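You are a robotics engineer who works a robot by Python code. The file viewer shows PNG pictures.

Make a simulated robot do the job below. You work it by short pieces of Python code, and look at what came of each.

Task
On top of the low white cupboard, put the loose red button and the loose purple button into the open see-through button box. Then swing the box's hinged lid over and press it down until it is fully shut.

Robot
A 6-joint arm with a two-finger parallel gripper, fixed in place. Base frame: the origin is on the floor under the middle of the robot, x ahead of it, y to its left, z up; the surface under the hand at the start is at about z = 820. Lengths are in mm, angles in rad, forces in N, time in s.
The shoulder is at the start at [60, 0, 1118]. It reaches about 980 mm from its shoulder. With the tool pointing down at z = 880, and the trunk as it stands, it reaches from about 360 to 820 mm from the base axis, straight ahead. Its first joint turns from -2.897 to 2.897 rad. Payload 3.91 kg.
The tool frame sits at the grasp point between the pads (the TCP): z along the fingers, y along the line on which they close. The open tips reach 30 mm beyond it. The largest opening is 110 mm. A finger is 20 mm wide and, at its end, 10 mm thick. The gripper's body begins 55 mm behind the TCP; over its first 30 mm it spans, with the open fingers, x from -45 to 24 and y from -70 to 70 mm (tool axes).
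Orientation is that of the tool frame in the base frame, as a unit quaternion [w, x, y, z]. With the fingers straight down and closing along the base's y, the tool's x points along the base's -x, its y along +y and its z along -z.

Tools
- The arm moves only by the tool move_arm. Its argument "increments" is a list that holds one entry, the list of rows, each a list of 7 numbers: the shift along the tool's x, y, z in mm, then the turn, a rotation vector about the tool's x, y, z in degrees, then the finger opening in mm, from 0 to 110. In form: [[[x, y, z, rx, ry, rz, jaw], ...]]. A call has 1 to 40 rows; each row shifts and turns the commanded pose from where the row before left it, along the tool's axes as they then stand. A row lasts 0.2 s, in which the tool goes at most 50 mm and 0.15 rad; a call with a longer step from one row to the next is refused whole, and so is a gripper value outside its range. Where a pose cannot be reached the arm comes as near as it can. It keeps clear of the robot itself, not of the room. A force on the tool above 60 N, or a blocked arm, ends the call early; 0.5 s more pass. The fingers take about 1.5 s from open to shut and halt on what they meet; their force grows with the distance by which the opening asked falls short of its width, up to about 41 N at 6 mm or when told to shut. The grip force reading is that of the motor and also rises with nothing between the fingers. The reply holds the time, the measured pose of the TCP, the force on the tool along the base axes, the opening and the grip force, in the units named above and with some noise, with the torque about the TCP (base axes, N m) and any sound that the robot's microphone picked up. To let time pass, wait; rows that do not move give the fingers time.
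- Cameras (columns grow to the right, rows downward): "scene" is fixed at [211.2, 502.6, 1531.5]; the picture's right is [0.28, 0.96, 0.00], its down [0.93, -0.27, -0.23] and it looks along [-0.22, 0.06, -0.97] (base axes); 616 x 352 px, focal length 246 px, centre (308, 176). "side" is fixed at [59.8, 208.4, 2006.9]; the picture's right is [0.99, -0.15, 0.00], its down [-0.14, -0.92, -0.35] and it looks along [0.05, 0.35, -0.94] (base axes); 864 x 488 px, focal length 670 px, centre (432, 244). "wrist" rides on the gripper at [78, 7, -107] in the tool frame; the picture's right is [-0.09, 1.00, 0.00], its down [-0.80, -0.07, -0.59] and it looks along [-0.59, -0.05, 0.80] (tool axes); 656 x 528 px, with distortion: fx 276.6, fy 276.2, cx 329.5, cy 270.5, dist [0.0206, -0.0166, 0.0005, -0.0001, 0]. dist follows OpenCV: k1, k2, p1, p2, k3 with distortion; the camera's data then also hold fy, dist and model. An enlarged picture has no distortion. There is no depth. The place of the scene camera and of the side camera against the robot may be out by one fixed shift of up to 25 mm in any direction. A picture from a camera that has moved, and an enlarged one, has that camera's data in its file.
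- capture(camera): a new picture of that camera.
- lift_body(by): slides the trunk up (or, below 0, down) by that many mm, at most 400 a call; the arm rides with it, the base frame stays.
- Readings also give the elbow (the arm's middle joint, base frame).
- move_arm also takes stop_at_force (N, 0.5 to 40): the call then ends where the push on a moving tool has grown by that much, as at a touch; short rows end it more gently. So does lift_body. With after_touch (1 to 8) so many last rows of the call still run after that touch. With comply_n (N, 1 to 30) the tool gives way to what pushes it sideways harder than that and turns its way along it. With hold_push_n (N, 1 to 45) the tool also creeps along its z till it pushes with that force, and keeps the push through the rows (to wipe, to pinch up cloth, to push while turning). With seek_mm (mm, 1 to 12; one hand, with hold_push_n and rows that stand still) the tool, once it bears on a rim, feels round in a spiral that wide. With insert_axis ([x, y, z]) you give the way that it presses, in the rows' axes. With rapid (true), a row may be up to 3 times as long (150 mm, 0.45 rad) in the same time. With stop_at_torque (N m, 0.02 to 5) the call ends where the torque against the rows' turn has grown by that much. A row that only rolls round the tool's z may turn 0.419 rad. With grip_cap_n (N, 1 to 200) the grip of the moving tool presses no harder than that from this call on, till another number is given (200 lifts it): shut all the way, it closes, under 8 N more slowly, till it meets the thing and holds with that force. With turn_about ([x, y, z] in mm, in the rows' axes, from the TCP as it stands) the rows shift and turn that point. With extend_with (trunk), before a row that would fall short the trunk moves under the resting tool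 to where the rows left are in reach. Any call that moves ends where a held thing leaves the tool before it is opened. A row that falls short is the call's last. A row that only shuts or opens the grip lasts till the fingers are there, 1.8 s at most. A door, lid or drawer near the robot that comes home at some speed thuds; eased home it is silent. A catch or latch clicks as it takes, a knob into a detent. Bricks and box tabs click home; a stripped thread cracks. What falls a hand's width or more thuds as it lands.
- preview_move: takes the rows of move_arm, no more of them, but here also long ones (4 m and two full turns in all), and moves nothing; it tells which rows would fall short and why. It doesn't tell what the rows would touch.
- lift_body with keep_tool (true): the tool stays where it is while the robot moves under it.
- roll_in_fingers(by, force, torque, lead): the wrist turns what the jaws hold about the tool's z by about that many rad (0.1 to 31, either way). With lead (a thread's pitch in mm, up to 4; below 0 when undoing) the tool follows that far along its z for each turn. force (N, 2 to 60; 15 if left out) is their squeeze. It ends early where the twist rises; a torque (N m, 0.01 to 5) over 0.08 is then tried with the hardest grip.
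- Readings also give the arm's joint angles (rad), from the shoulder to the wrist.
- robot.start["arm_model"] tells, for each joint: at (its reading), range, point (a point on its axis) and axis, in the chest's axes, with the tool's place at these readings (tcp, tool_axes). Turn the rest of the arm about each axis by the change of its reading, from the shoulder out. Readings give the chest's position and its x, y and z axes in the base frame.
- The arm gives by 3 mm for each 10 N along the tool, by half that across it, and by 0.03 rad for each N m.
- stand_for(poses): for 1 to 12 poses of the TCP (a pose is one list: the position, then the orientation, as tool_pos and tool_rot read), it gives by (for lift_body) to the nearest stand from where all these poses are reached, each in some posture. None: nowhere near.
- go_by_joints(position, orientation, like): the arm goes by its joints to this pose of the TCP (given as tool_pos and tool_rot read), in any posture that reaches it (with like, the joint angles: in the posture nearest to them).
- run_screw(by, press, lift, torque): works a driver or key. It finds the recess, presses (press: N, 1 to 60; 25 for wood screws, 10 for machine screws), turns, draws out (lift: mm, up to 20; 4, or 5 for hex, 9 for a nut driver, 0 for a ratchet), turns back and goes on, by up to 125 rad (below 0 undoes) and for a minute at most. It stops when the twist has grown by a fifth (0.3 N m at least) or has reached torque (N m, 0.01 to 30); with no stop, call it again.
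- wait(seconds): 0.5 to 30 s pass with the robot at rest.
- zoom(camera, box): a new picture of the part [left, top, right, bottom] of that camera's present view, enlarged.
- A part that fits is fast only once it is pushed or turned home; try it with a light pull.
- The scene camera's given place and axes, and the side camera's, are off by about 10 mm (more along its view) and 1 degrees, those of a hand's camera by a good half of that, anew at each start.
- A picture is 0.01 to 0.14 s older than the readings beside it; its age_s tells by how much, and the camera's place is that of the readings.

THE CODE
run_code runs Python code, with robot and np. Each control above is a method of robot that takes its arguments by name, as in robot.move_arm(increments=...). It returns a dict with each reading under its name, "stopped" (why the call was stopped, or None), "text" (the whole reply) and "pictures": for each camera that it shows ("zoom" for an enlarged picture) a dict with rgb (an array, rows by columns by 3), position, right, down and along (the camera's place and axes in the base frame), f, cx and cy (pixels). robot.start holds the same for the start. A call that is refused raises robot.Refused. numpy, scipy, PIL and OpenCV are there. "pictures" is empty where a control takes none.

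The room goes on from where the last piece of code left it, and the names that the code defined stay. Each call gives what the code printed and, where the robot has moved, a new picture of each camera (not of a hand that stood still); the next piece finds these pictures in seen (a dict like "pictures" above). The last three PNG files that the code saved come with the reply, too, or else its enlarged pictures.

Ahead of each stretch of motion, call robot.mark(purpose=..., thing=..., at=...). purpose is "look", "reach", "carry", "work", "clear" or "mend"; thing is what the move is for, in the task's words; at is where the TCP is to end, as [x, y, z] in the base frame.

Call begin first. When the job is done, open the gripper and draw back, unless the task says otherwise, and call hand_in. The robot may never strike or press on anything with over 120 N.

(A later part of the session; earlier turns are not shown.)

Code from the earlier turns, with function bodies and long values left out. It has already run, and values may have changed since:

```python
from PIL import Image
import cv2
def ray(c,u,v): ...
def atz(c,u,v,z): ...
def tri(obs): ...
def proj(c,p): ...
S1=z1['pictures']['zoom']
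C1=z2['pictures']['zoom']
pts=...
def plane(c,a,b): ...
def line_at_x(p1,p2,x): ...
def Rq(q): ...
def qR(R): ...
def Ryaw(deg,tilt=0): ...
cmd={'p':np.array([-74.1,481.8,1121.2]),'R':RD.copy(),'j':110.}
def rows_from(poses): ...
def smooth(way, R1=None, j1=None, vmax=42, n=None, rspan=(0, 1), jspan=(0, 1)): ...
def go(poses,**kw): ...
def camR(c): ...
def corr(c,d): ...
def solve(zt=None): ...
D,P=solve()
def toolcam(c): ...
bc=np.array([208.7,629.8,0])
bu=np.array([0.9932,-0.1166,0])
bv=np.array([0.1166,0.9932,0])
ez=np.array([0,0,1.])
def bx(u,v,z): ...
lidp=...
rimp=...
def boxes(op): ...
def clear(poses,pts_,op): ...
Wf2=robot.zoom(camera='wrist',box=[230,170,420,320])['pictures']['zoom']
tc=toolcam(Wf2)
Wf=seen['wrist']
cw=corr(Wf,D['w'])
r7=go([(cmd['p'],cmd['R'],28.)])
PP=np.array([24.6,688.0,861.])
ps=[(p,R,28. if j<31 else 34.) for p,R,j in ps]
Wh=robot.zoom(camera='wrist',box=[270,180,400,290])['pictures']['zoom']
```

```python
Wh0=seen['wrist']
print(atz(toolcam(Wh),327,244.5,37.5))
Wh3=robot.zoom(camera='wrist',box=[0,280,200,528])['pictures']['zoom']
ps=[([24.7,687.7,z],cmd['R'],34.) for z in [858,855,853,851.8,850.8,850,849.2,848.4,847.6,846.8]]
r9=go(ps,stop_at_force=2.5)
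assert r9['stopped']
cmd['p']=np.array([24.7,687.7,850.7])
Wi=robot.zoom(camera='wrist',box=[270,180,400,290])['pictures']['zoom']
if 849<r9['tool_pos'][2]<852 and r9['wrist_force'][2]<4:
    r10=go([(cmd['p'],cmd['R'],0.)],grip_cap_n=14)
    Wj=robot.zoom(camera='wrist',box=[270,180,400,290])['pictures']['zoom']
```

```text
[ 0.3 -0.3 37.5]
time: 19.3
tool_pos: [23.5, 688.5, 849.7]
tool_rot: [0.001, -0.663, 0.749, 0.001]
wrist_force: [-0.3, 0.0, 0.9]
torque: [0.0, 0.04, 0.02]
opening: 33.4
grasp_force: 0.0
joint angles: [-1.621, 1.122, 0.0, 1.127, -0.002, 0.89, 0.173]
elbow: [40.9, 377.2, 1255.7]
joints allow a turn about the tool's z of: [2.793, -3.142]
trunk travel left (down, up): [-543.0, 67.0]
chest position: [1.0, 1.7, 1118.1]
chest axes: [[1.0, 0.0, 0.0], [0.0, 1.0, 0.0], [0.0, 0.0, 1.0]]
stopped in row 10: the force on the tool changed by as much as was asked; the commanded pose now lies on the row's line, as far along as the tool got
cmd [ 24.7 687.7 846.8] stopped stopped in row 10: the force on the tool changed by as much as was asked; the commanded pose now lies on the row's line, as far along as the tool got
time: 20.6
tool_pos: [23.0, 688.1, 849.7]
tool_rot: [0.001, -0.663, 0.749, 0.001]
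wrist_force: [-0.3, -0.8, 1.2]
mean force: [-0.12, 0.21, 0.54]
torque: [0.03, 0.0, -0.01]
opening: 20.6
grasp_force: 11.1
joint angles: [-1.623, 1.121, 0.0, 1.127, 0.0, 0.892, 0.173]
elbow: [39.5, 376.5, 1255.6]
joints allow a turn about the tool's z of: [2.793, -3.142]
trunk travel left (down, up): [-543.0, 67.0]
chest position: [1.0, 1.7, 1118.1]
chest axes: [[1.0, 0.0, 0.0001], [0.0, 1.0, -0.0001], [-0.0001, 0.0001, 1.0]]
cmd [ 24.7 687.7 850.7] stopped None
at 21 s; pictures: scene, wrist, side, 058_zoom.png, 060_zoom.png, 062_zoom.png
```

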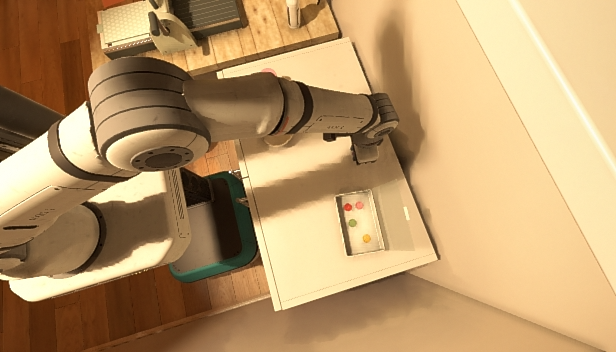

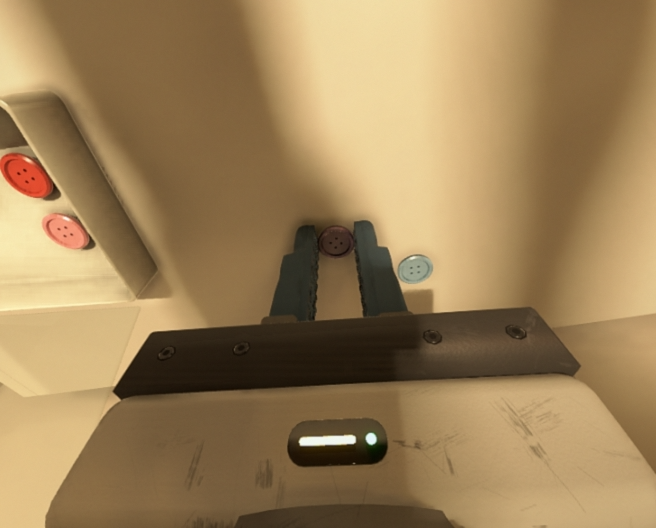

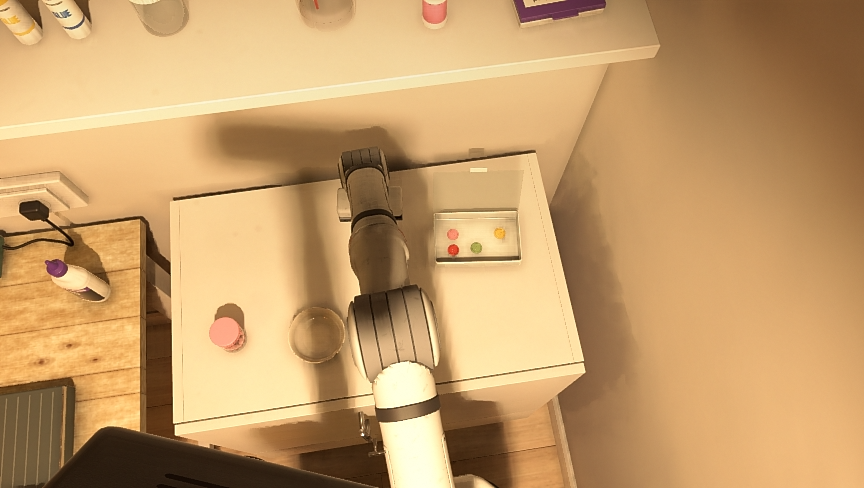

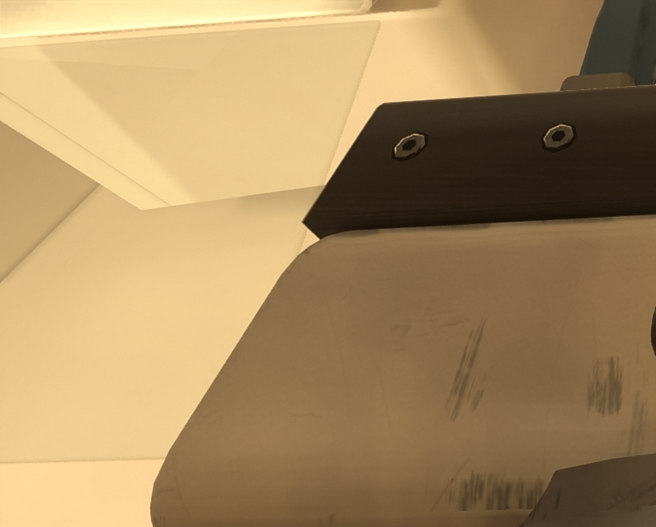

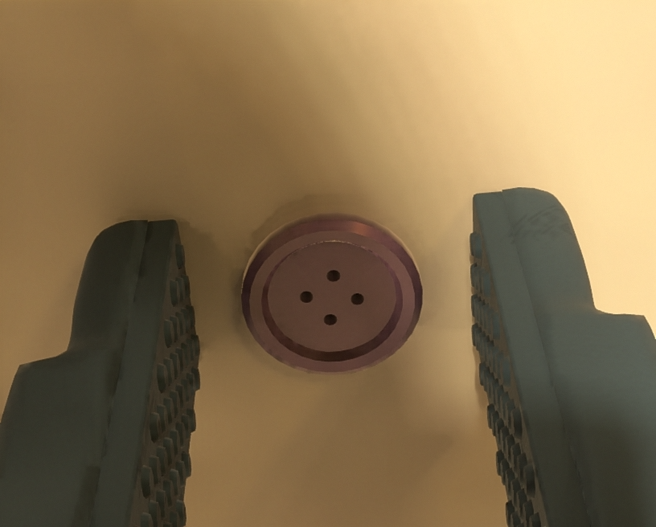

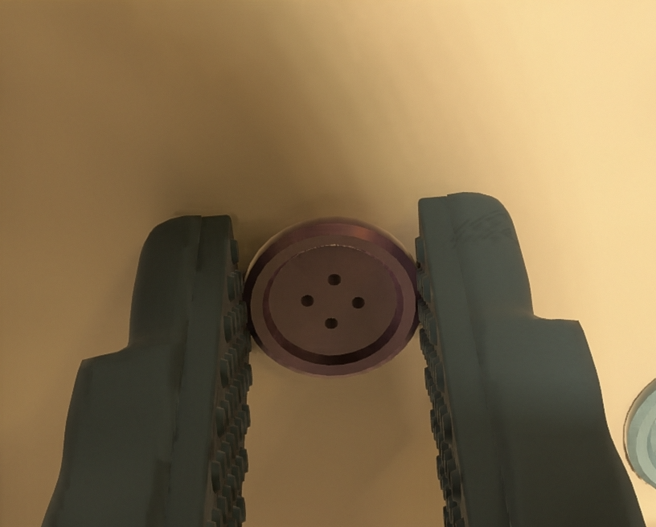

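```python
def tobox(p): q=np.array(p)-bc; return np.array([q@bu,q@bv,q[2]])
def atu(c,px,py,u):
    o,d=ray(c,px,py); return tobox(o+d*(u-(o-bc)@bu)/(d@bu))
cw=corr(Wh3,D['w'])
for px in [(381,20),(328,172),(300,252)]: print(atu(cw,*px,-78))
for px in [(141,209),(320,185)]: print('cupboard back',atz(cw,*px,820))
cmd['p']=np.array([24.0,687.9,850.3])
T2=bx(41,-19,864)
ps=smooth([cmd['p']+[0,0,65],[90,625,915],T2+[0,0,75],T2],None,0.,vmax=32)
print(clear(ps,lidp,22));print(clear(ps,rimp,22))
assert clear(ps,lidp,22).min()>15 and clear(ps,rimp,22).min()>8
robot.mark(purpose='carry',thing='loose purple button',at=[float(a) for a in bx(41,-19,853)])
r11=go(ps)
Wk=robot.zoom(camera='wrist',box=[250,170,440,320])['pictures']['zoom']
```

```text
[-78.   55.6 846.9]
[-78.   71.3 888.7]
[-78.   77.9 906.3]
cupboard back [358.5 803.6 820. ]
cupboard back [255.7 802.8 820. ]
[50.4 50.5 48.8 46.  48.2 38.4 39.6 45.3 43.6 44.9 44.7 43.1 38.5 35.
 33.8]
[79.9 83.6 81.2 73.6 57.  40.6 35.4 37.1 41.2 38.9 31.2 22.5 16.9 15.1
 13. ]
time: 23.9
tool_pos: [249.4, 607.7, 863.8]
tool_rot: [0.0, -0.663, 0.749, 0.0]
wrist_force: [0.1, 0.8, 0.5]
torque: [-0.03, 0.01, -0.01]
opening: 20.5
grasp_force: 11.8
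joint angles: [-1.271, 0.979, 0.0, 1.4, 0.0, 0.763, -0.18]
elbow: [165.6, 336.4, 1310.2]
joints allow a turn about the tool's z of: [3.142, -2.793]
trunk travel left (down, up): [-543.0, 67.0]
chest position: [1.1, 1.8, 1118.1]
chest axes: [[1.0, 0.0, 0.0], [0.0, 1.0, -0.0002], [0.0, 0.0002, 1.0]]
cmd [247.2 606.1 864. ] stopped None
at 24 s; pictures: scene, wrist, side, 065_zoom.png
```

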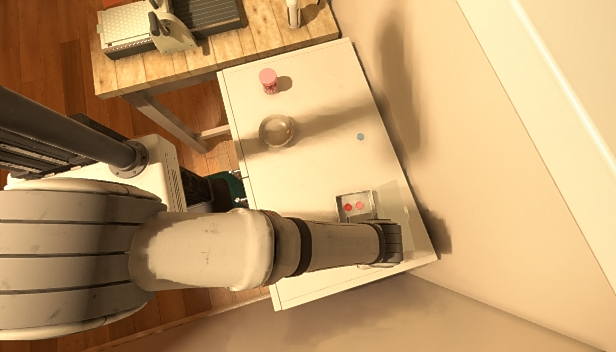

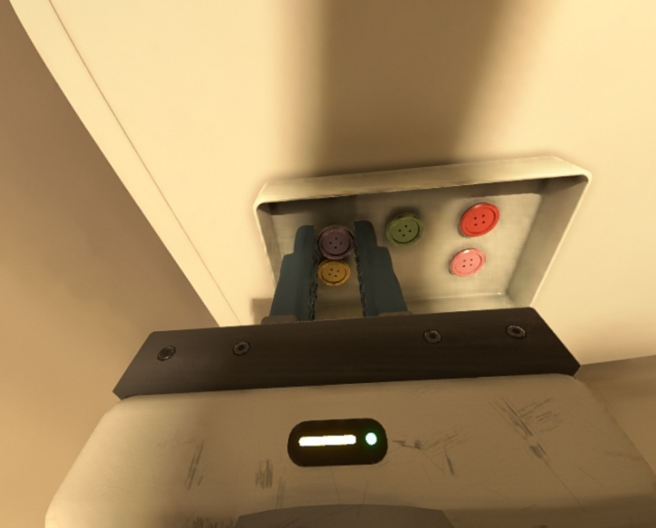

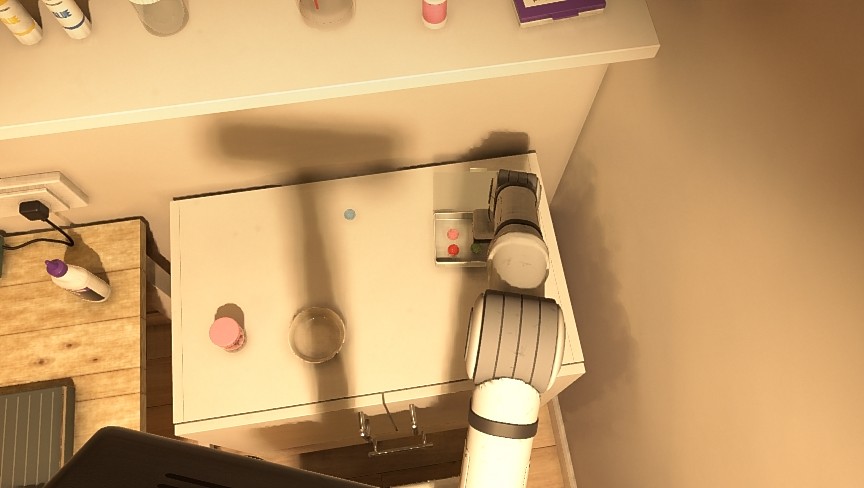

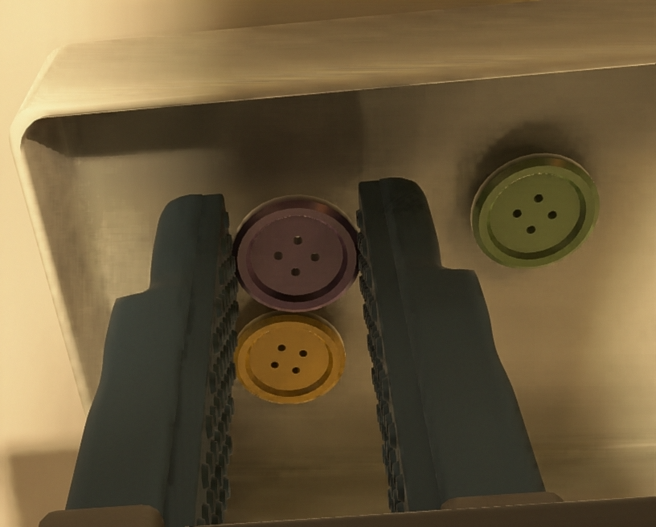

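```python
tc=toolcam(Wk)
g=atz(tc,535,214,37); w=atz(tc,52,250,16); print(g,w)
assert g[1]>38 and w[1]<-31
ps=[(bx(40.5,-19,z),cmd['R'],0.) for z in [861,858,855.7,854.3,853.3,852.3,851.3,850.3,849.3,848.3]]
r12=go(ps,stop_at_force=2.5)
assert r12['stopped'] and r12['tool_pos'][2]<855
cmd['p']=bx(40.5,-19,852.7)
robot.mark(purpose='clear',thing='loose purple button',at=[float(a) for a in cmd['p']])
r13=go([(cmd['p'],cmd['R'],28.)])
Wl=robot.zoom(camera='wrist',box=[250,170,440,320])['pictures']['zoom']
```

```text
[-2.8 41.8 37. ] [  9.3 -37.   16. ]
time: 25.8
tool_pos: [248.1, 606.8, 854.2]
tool_rot: [0.001, -0.663, 0.749, 0.001]
wrist_force: [0.7, -0.7, 0.6]
torque: [0.0, -0.02, -0.02]
opening: 20.5
grasp_force: 12.4
joint angles: [-1.271, 0.995, 0.0, 1.4, 0.0, 0.747, -0.182]
elbow: [164.7, 338.5, 1305.5]
joints allow a turn about the tool's z of: [3.142, -2.793]
trunk travel left (down, up): [-543.0, 67.0]
chest position: [1.1, 1.7, 1118.1]
chest axes: [[1.0, 0.0, 0.0], [0.0, 1.0, 0.0], [0.0, 0.0, 1.0]]
stopped in row 7: the force on the tool changed by as much as was asked; the commanded pose now lies on the row's line, as far along as the tool got
cmd [246.7 606.2 848.3] stopped stopped in row 7: the force on the tool changed by as much as was asked; the commanded pose now lies on the row's line, as far along as the tool got
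time: 26.2
tool_pos: [246.9, 607.1, 854.2]
tool_rot: [0.0, -0.663, 0.749, 0.0]
wrist_force: [-0.5, -0.1, 0.7]
mean force: [-0.29, 0.23, 0.53]
torque: [-0.04, -0.03, -0.06]
opening: 27.6
grasp_force: 0.0
joint angles: [-1.272, 0.993, 0.0, 1.403, 0.0, 0.745, -0.18]
elbow: [164.7, 338.5, 1305.5]
joints allow a turn about the tool's z of: [3.142, -2.793]
trunk travel left (down, up): [-543.0, 67.0]
chest position: [1.0, 1.6, 1118.1]
chest axes: [[1.0, 0.0, 0.0001], [0.0, 1.0, 0.0], [-0.0001, 0.0, 1.0]]
cmd [246.7 606.2 852.7] stopped None
at 26 s; pictures: scene, wrist, side, 069_zoom.png
```

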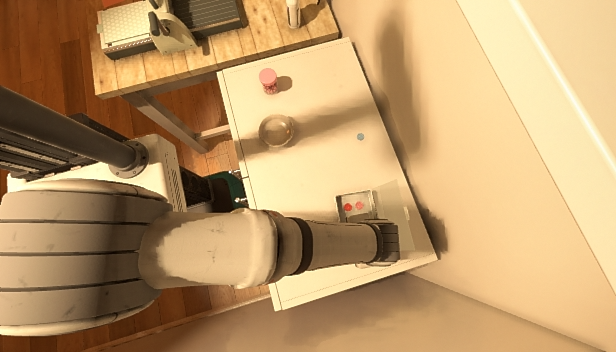

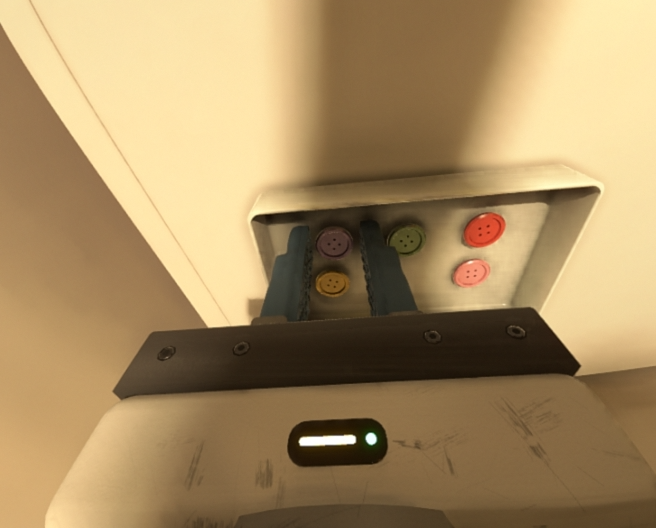

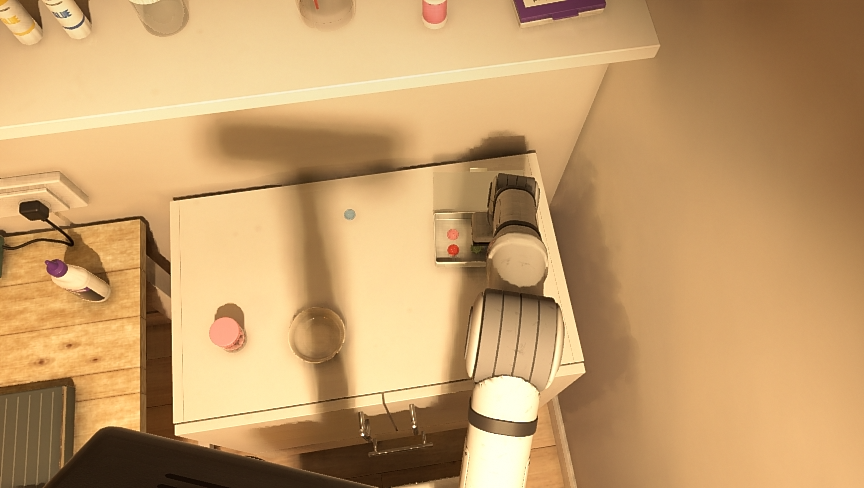

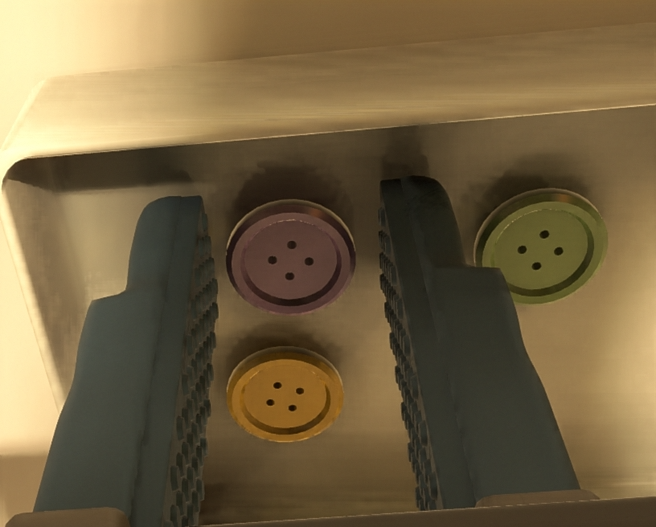

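```python
cs=corr(S1,D['s'])
def atlid(c,px,py):
    o,d=ray(c,px,py); n=np.cos(np.radians(20.5))*bv-np.sin(np.radians(20.5))*ez; p0=bx(0,55.6,846.9)
    return tobox(o+d*((p0-o)@n)/(d@n))
for k in ('lid_l','lid_r','tab1','tab2','tab3','tab4'): print(k,atlid(cs,*pts[k][0]),atlid(corr(C1,D['c']),*pts[k][1]))
lidp=np.array([bx(u,54+36*t,847+96*t) for u in np.linspace(-80,80,33) for t in np.linspace(0,1,21)]+[bx(u,93,952) for u in(-14,-7,0,7,14)])
cmd['p']=bx(40.5,-19,853.2)
A=bx(0,108,1000)
ps=smooth([cmd['p']+[0,0,80],bx(25,-15,1000),bx(0,55,1012),A],Ryaw(83.3,-15),0.,vmax=34,rspan=(0.2,1))
ps=[(p,R,28. if p[2]<890 else 0.) for p,R,j in ps]
for p in ps: print(tobox(p[0]),p[2])
wallp=np.array([[x,803,z] for x in range(100,360,5) for z in range(820,1300,5)])
print(clear(ps,lidp,28));print(clear(ps,rimp,28));print(clear(ps,wallp,28))
print(robot.preview_move(increments=[rows_from(ps+[(bx(0,113,962),Ryaw(83.3,-15),0.)])])['text'])
```

```text
lid_l [-80.2  90.1 939. ] [-81.5  89.5 937.7]
lid_r [ 77.7  90.1 939.1] [ 77.6  89.7 938.2]
tab1 [-15.3  92.6 945.9] [-16.2  92.3 945. ]
tab2 [ 13.1  92.6 945.9] [ 12.6  92.3 945.1]
tab3 [-15.5  89.1 936.6] [-16.4  89.1 936.5]
tab4 [ 13.7  89.1 936.5] [ 12.8  88.9 935.9]
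[ 40.5 -19.  857.3] 28.0
[ 40.3 -18.9 869.3] 28.0
[ 39.3 -18.3 888.4] 28.0
[ 37.  -16.2 913.2] 0.0
[ 32.4 -10.4 941.2] 0.0
[ 25.1   2.3 968.6] 0.0
[ 16.3  23.4 989.5] 0.0
[   8.4   49.  1000.4] 0.0
[   3.2   73.2 1003.5] 0.0
[   0.7   92.1 1002.7] 0.0
[   0.1  104.  1000.8] 0.0
[   0.  108. 1000.] 0.0
[35.  39.2 45.3 53.1 69.1 68.9 55.5 35.4 24.6 19.5 19.5 21. ]
[  6.2  12.7  17.2  38.5  66.   94.  113.5 121.1 126.  130.  132.7 133.7]
[132.7 132.5 131.9 130.5 126.6 115.9  96.7  73.   50.8  33.6  22.9  19.3]
every row is in reach
at 26 s; pictures: scene, wrist, side
```

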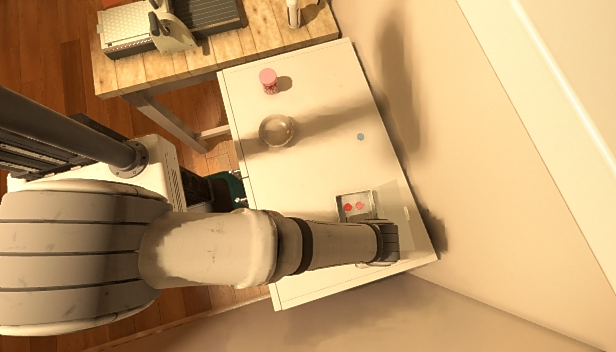

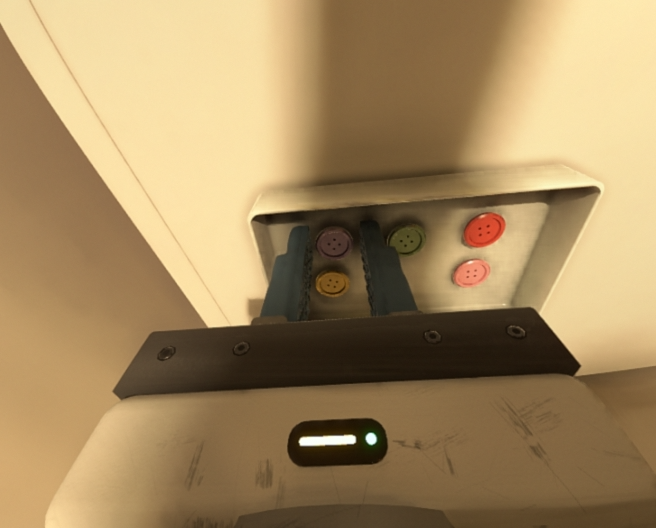

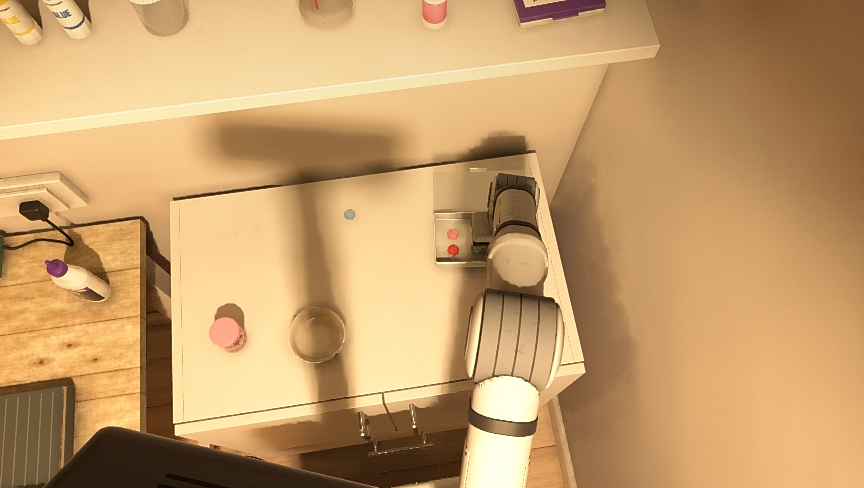

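```python
A=bx(-1,106,995)
ps=smooth([cmd['p']+[0,0,80],bx(25,-15,1000),bx(-1,55,1012),A],Ryaw(83.3,-15),0.,vmax=34,rspan=(0.2,1))
js=[28,28,28,22,16,8,0]+[0]*20
ps=[(p,R,float(j)) for (p,R,_),j in zip(ps,js)]
robot.mark(purpose='reach',thing="box's hinged lid",at=[float(a) for a in bx(-1,111,957)])
r14=go(ps)
Wm=robot.zoom(camera='wrist',box=[180,40,480,300])['pictures']['zoom']
Cm=robot.zoom(camera='scene',box=[320,170,440,270])['pictures']['zoom']
```

```text
time: 29.1
tool_pos: [221.6, 735.4, 995.0]
tool_rot: [0.096, -0.657, 0.742, 0.088]
wrist_force: [-0.2, 0.3, -0.7]
torque: [-0.02, 0.02, 0.0]
opening: 0.0
grasp_force: 31.3
joint angles: [-1.347, 0.958, 0.0, 1.051, 0.038, 0.874, -0.124]
elbow: [135.0, 338.3, 1318.2]
joints allow a turn about the tool's z of: [3.142, -2.793]
trunk travel left (down, up): [-543.0, 67.0]
chest position: [1.1, 1.7, 1118.1]
chest axes: [[1.0, 0.0, 0.0], [0.0, 1.0, -0.0001], [0.0, 0.0001, 1.0]]
cmd [220.1 735.2 995. ] stopped None
at 29 s; pictures: scene, wrist, side, 074_zoom.png, 075_zoom.png
```

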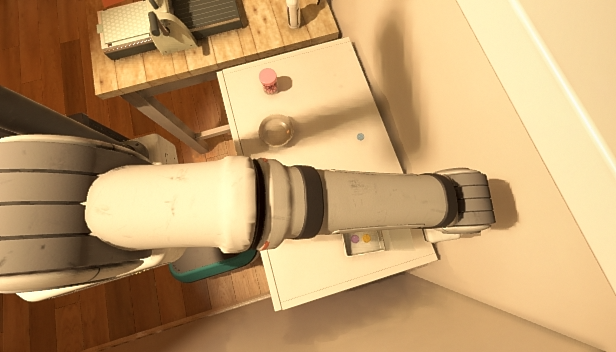

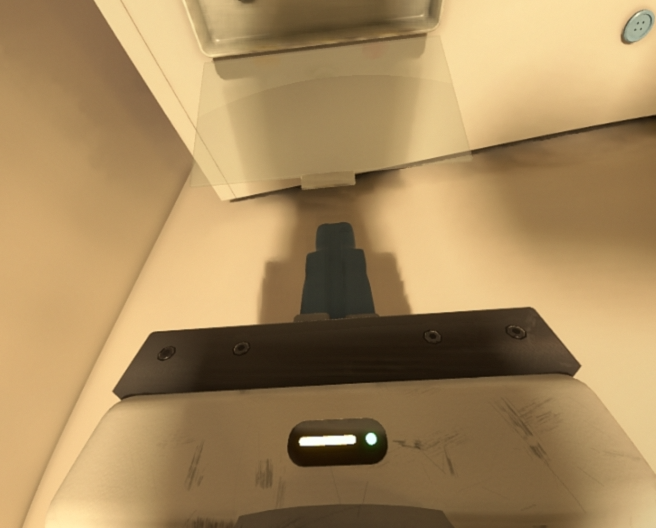

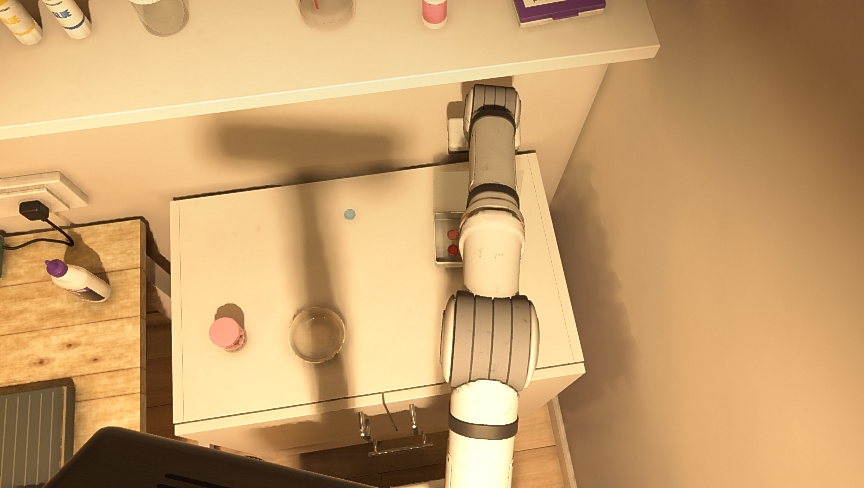

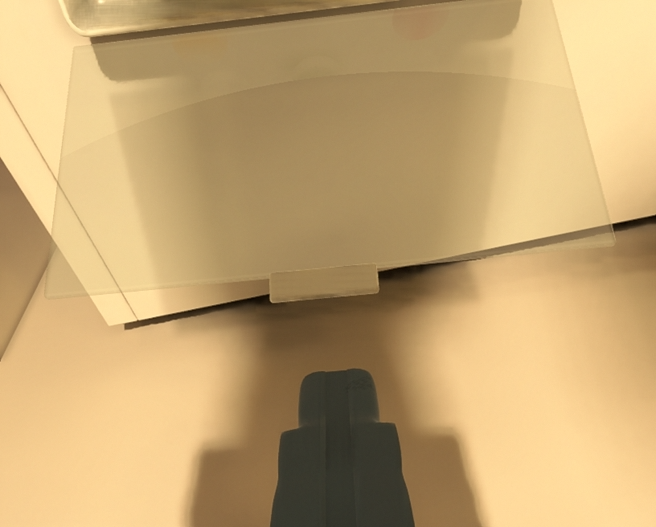

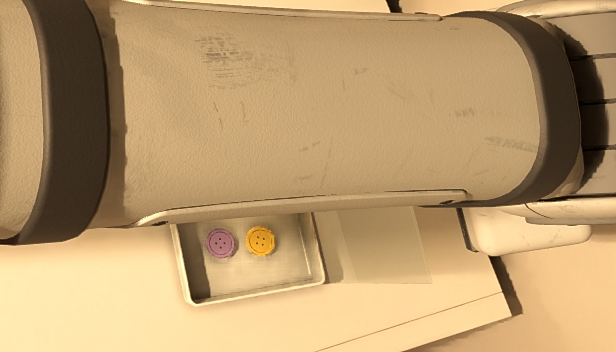

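```python
Wm0=seen['wrist'];cw=corr(Wm,D['w'])
print('lid_r',atu(cw,45,297,78),'lid_l',atu(cw,615,245,-80))
print('hinge r',atu(cw,73,47,78), 'hinge l',atu(corr(Wm0,D['w']),439,33,-80))
for px in[(45,297),(615,245),(271,303),(379,292),(270,273),(377,264),(73,47)]: print(atlid(cw,*px))
for k,px in [('lid_r',(45,297)),('lid_l',(615,245)),('tab2',(271,303)),('tab1',(379,292))]:
    p,e=tri([(cw,*px),(cs,*pts[k][0]),(corr(C1,D['c']),*pts[k][1])]);print(k,tobox(p),e)
print(tobox(cw['position']),tobox(r14['tool_pos']))
```

```text
lid_r [ 78.   85.2 946.9] lid_l [-80.   89.2 940.5]
hinge r [ 78.   51.9 857.8] hinge l [-80.   53.9 841.9]
[ 82.7  90.1 939.3]
[-80.8  90.1 939.1]
[ 16.1  93.2 947.4]
[-14.4  93.  947. ]
[ 16.1  89.7 938.1]
[-14.6  89.8 938.3]
[ 82.6  55.  845.2]
lid_r [ 76.2  84.6 949.4] [0.9723423338236986, 0.38923479941900097, 0.6696119257947708]
lid_l [-80.5  89.1 940.3] [0.41701423923964726, 0.3913085498594, 0.7765013604791848]
tab2 [ 13.1  87.3 956.4] [1.7009795220924686, 1.0829124091589664, 0.7300932042964817]
tab1 [-15.3  90.6 949.9] [1.1229565157527852, 0.3763603718729065, 0.7592418096797371]
[  -4.2   -2.1 1081.7] [  0.5 106.4 995. ]
at 29 s; pictures: none, as the robot has not moved
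```

```python
HV,HZ=52.,849.
def Kpose(v,z,tilt,u=-1):
    R=Ryaw(83.3,tilt); return (bx(u,v,z)-R@np.array([10,0,30.]),R,0.)
def arc(a,rad,tilt):  # a: degrees forward of upright
    return Kpose(HV-rad*np.sin(np.radians(a)),HZ+rad*np.cos(np.radians(a)),tilt)
ps=[Kpose(v,z,-15) for v,z in[(104.6,959),(105.5,949),(106,938),(104,931.5),(99,929.5)]]
ps+=[arc(a,r_,t) for a,r_,t in [(-27,91.5,-15),(-23,91,-15),(-18,90.5,-15),(-12,90,-15),(-5,90,-14.5),(2,90,-14),(9,90,-13),(16,90,-12),(22,90,-11),(26,90,-10.5)]]
print(clear(ps,lidp,0));print(clear(ps,wallp,0))
pv=robot.preview_move(increments=[rows_from(ps)])['text'];print(pv);assert 'every row' in pv
robot.mark(purpose='work',thing="box's hinged lid",at=[float(a) for a in bx(-1,-35,880)])
r15=go(ps)
Sn=robot.zoom(camera='side',box=[410,130,554,290])['pictures']['zoom']
Cn=robot.zoom(camera='scene',box=[320,170,440,270])['pictures']['zoom']
```

```text
[13.5 11.3  8.9  5.3  0.   0.   0.   0.   0.2 10.5 20.7 30.4 39.4 46.4
 50.8]
[ 20.8  19.9  19.4  21.4  26.3  31.8  37.7  45.2  54.4  64.3  74.3  83.3
  92.2  99.2 104.1]
every row is in reach
time: 32.5
tool_pos: [211.4, 646.1, 961.5]
tool_rot: [0.068, -0.66, 0.745, 0.059]
wrist_force: [0.6, -0.3, 0.1]
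torque: [0.0, 0.01, 0.0]
opening: 0.0
grasp_force: 31.7
joint angles: [-1.335, 0.806, 0.0, 1.447, 0.033, 0.707, -0.138]
elbow: [133.4, 305.0, 1369.8]
joints allow a turn about the tool's z of: [3.142, -2.793]
trunk travel left (down, up): [-543.0, 67.0]
chest position: [1.1, 1.8, 1118.1]
chest axes: [[1.0, 0.0, 0.0], [0.0, 1.0, -0.0002], [0.0, 0.0002, 1.0]]
cmd [209.7 646.7 961.2] stopped None
at 32 s; pictures: scene, wrist, side, 079_zoom.png, 080_zoom.png
```

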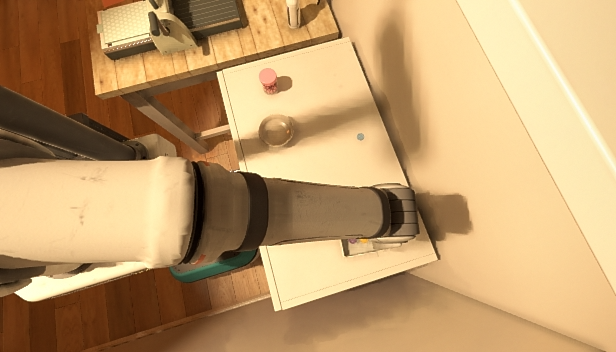

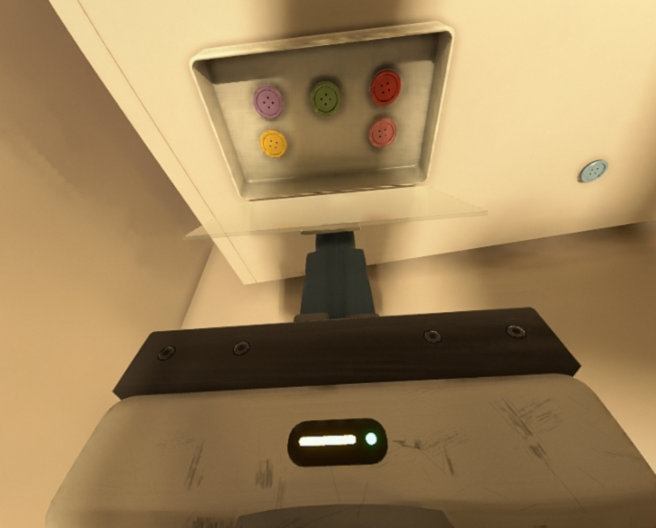

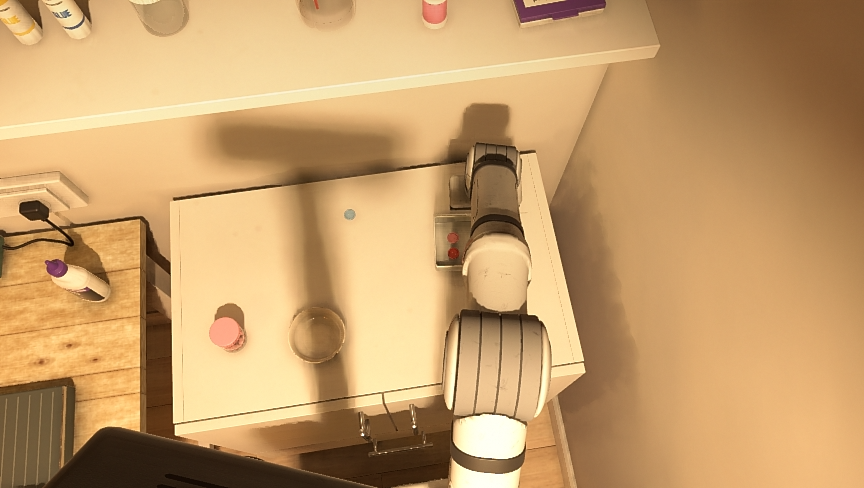

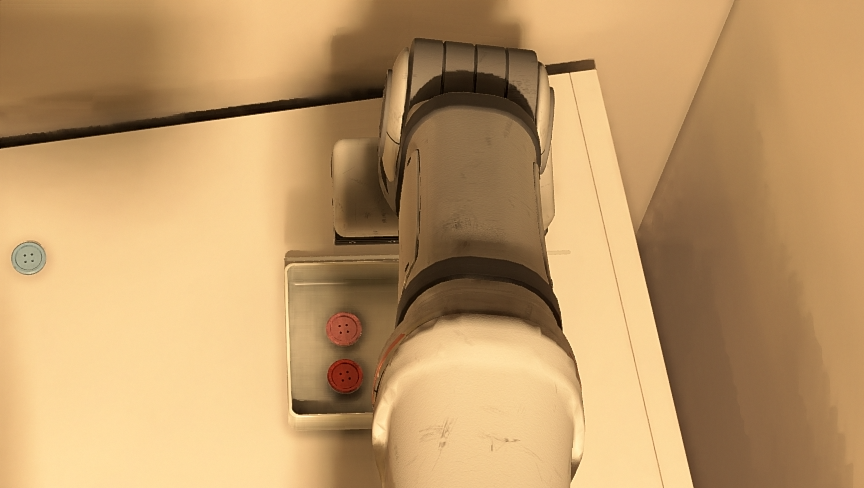

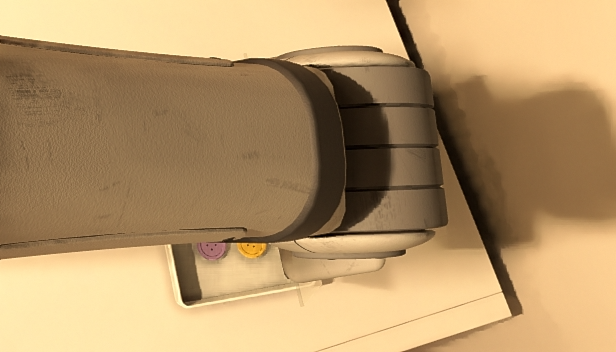

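```python
Wn0=seen['wrist'];cw0=corr(Wn0,D['w'])
Wn=robot.zoom(camera='wrist',box=[170,10,500,270])['pictures']['zoom']
cc=corr(C1,D['c'])
print('pink',tobox(atz(cs,343,318,826)),tobox(atz(cs,344,329,826)))
print('red',tobox(atz(cs,344.5,365,826)),tobox(atz(cs,345.5,376.5,826)))
print('fr',tobox(atz(cc,190,304,847)),tobox(atz(cc,181,306,847)))
for px in[(192,60),(453,28),(243,199),(424,183)]: print(tobox(atz(cw0,*px,847.5)))
print(atu(cw0,184,237,78),atu(cw0,488,212,-80))
```

```text
pink [-45.   17.1 826. ] [-44.6   9.9 826. ]
red [-45.2 -13.4 826. ] [-44.9 -20.8 826. ]
fr [ 75.  -46.7 847. ] [ 75.3 -53.2 847. ]
[ 77.2 -53.9 847.5]
[-75.4 -55.2 847.5]
[ 77.4  42.7 847.5]
[-75.1  42.1 847.5]
[ 78.    4.3 941.2] [-80.    7.  936.9]
at 32 s; pictures: 082_zoom.png
```

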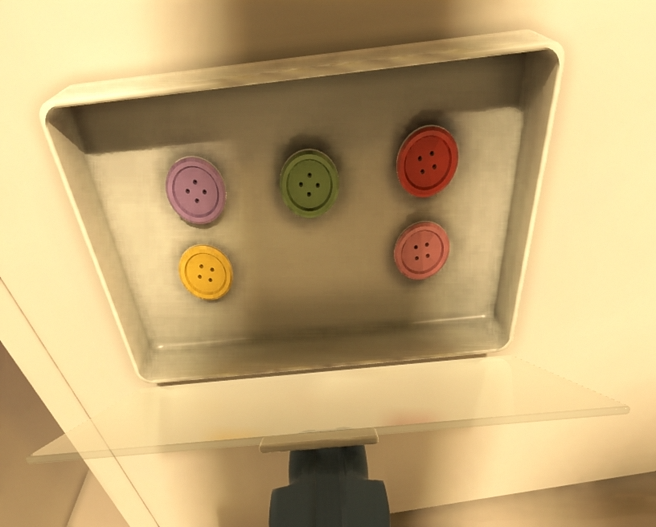

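```python
HV,HZ=45.,849.
ps=[arc(a,r_,t) for a,r_,t in [(25,87.1,-10),(30,87,-9.2),(37,86.9,-8),(45,86.8,-6.5),(53,86.7,-5),(61,86.6,-3.5),(68,86.5,-2.2),(74,86.5,-1.1),(79,86.5,-0.4),(82,86.5,0)]]
robot.mark(purpose='work',thing="box's hinged lid",at=[float(a) for a in bx(-1,-32,880)])
r16=go(ps)
Wo=robot.zoom(camera='wrist',box=[140,130,530,350])['pictures']['zoom']
So=robot.zoom(camera='side',box=[410,130,554,290])['pictures']['zoom']
Co=robot.zoom(camera='scene',box=[320,170,440,270])['pictures']['zoom']
```

```text
time: 35.0
tool_pos: [205.0, 598.7, 891.6]
tool_rot: [0.002, -0.663, 0.748, 0.001]
wrist_force: [0.0, -0.1, -0.8]
torque: [0.02, 0.01, 0.01]
opening: 0.0
grasp_force: 32.1
joint angles: [-1.333, 0.89, 0.0, 1.497, 0.0, 0.749, -0.117]
elbow: [140.6, 326.9, 1342.9]
joints allow a turn about the tool's z of: [3.142, -2.793]
trunk travel left (down, up): [-543.0, 67.0]
chest position: [1.1, 1.7, 1118.1]
chest axes: [[1.0, 0.0, 0.0], [0.0, 1.0, -0.0001], [0.0, 0.0001, 1.0]]
cmd [204.1 599.5 891. ] stopped None
at 35 s; pictures: scene, wrist, side, 084_zoom.png, 085_zoom.png, 086_zoom.png
```

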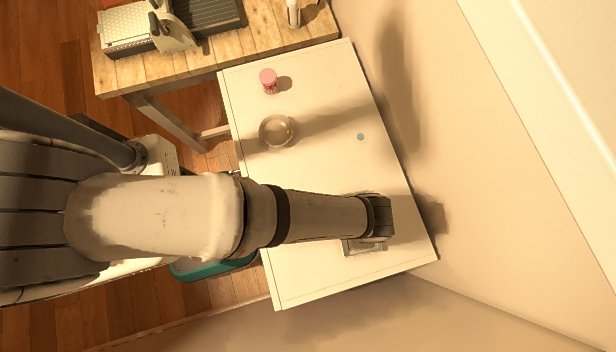

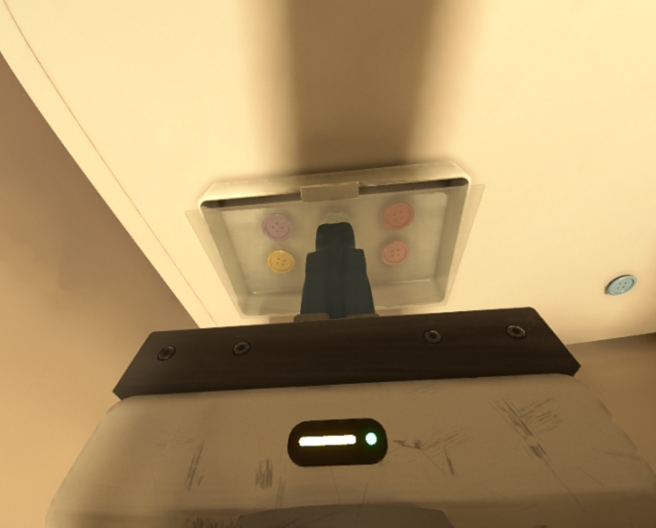

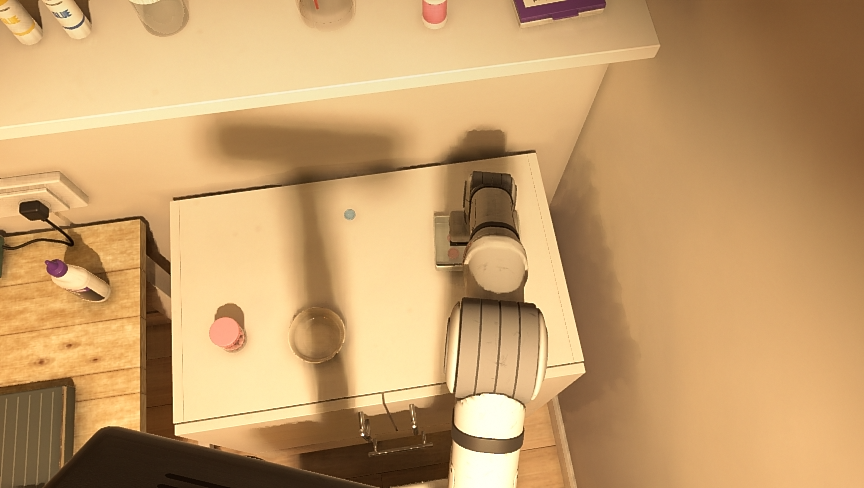

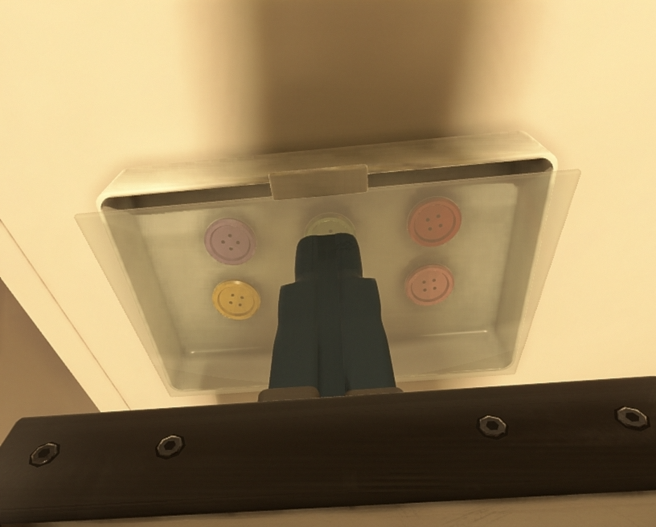

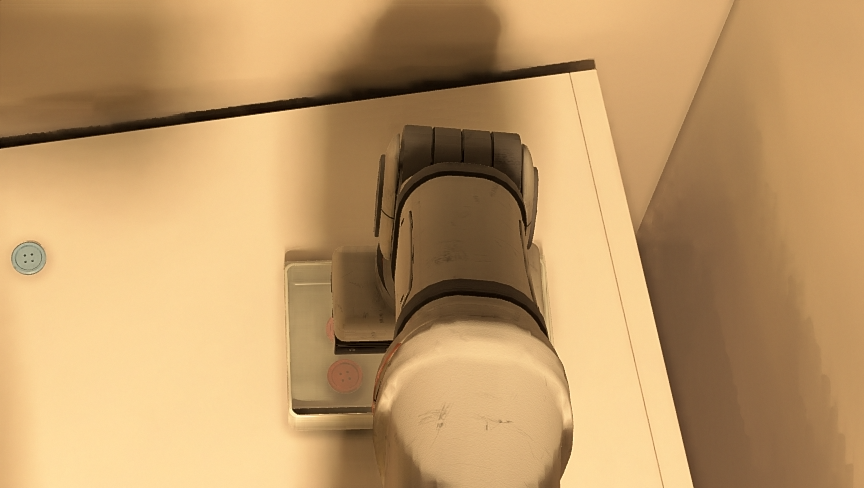

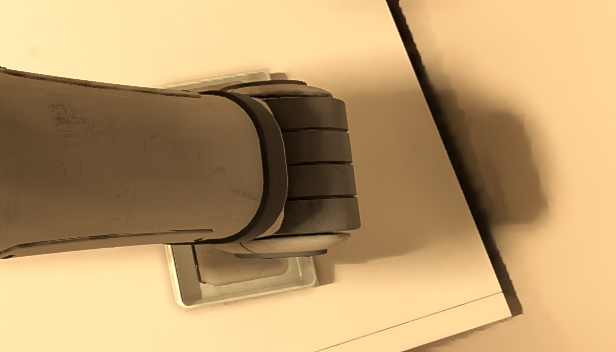

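```python
zs=[888.5,886,884,882.5,881,880,879,878,877,876,875,874,873,872,871,870]
vs=[-31.3,-31.8,-32]+[-32]*20
ps=[(bx(-1,v,z),cmd['R'],0.) for v,z in zip(vs,zs)]
r17=go(ps,stop_at_force=16)
Wp=robot.zoom(camera='wrist',box=[140,130,530,350])['pictures']['zoom']
Wp2=robot.zoom(camera='wrist',box=[280,160,390,250])['pictures']['zoom']
Cp=robot.zoom(camera='scene',box=[330,225,400,265])['pictures']['zoom']
```

```text
time: 38.6
tool_pos: [203.8, 597.1, 879.8]
tool_rot: [0.002, -0.663, 0.748, 0.001]
wrist_force: [-0.1, -0.3, 4.2]
torque: [-0.05, 0.01, 0.01]
opening: 0.0
grasp_force: 32.1
joint angles: [-1.333, 0.908, 0.0, 1.497, 0.0, 0.731, -0.117]
elbow: [140.5, 326.5, 1333.9]
joints allow a turn about the tool's z of: [3.142, -2.793]
trunk travel left (down, up): [-543.0, 67.0]
chest position: [1.0, 1.4, 1118.0]
chest axes: [[1.0, 0.0, 0.0001], [0.0, 1.0, 0.0002], [-0.0001, -0.0002, 1.0]]
heard: thud
stopped in row 16: the force on the tool changed by as much as was asked; the commanded pose now lies on the row's line, as far along as the tool got
cmd [204.  598.1 870. ] stopped stopped in row 16: the force on the tool changed by as much as was asked; the commanded pose now lies on the row's line, as far along as the tool got
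at 39 s; pictures: scene, wrist, side, 089_zoom.png, 090_zoom.png, 091_zoom.png
```

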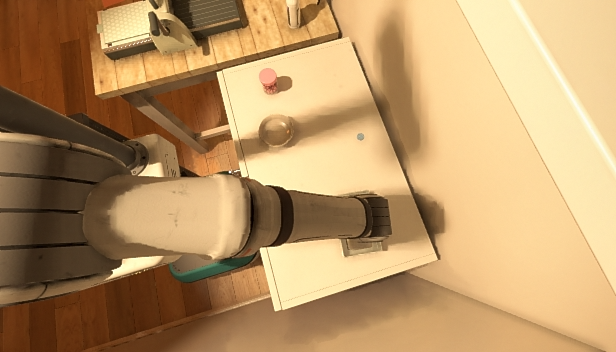

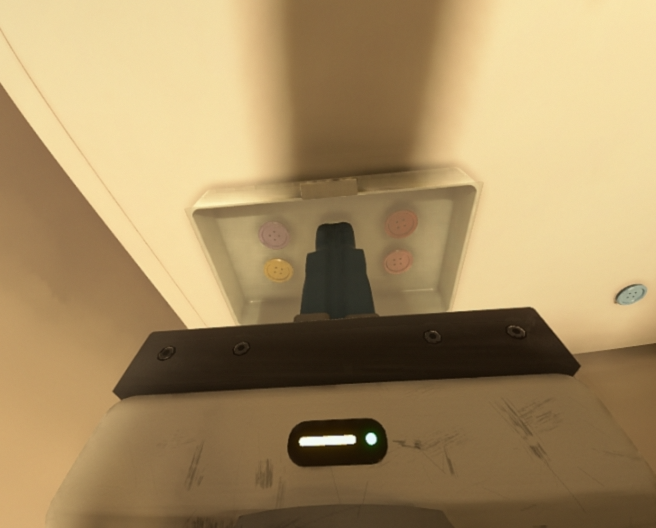

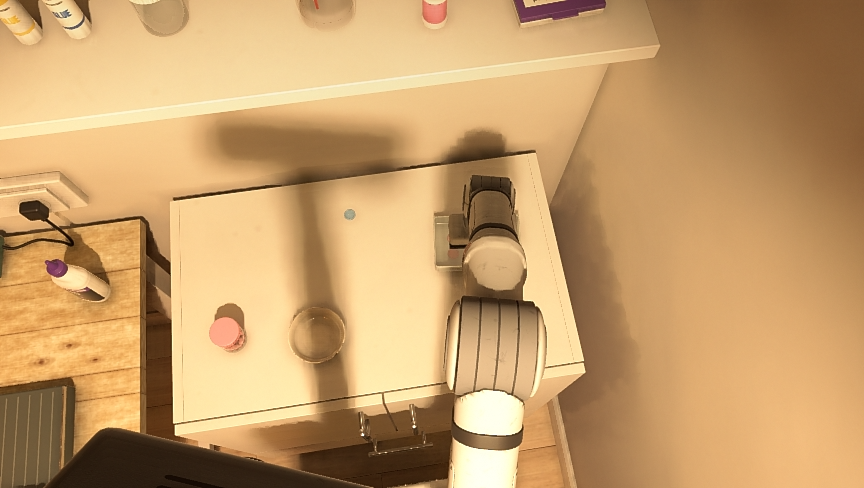

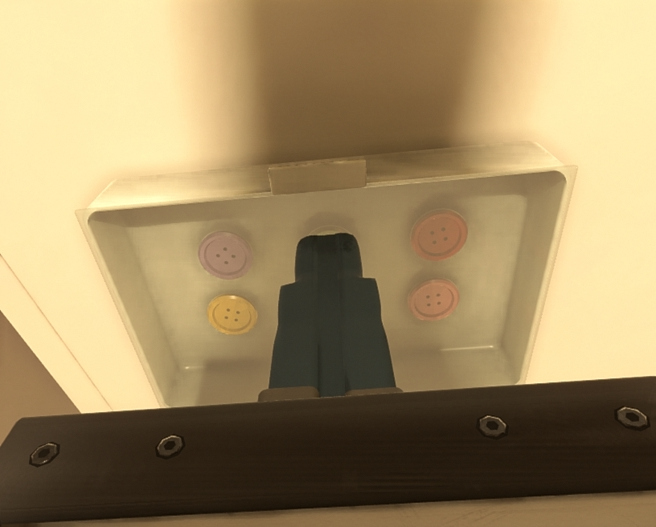

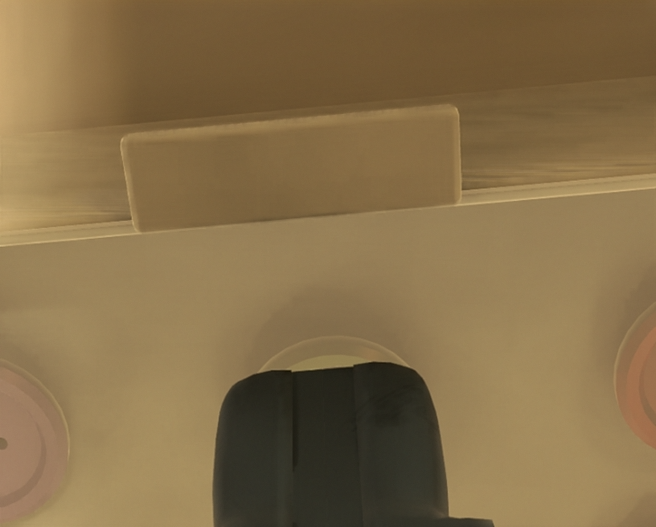

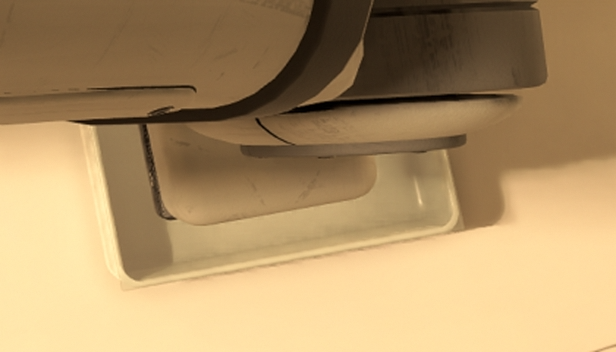

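```python
Z={}
for k,b in {'fr':[170,175,260,247],'fl':[420,150,510,222],'br':[195,265,285,337],'bl':[405,255,495,327]}.items():
    Z[k]=robot.zoom(camera='wrist',box=b)['pictures']['zoom']
def enh(a):
    g=cv2.cvtColor(a,cv2.COLOR_RGB2GRAY); return cv2.createCLAHE(3.0,(3,3)).apply(g)
Image.fromarray(np.vstack([np.hstack([Z['fr']['rgb'],Z['fl']['rgb']]),np.hstack([Z['br']['rgb'],Z['bl']['rgb']])])).save('c1.png')
Image.fromarray(np.vstack([np.hstack([enh(Z['fr']['rgb']),enh(Z['fl']['rgb'])]),np.hstack([enh(Z['br']['rgb']),enh(Z['bl']['rgb'])])])).save('c2.png')
```

```text
at 39 s; pictures: c1.png, c2.png
```

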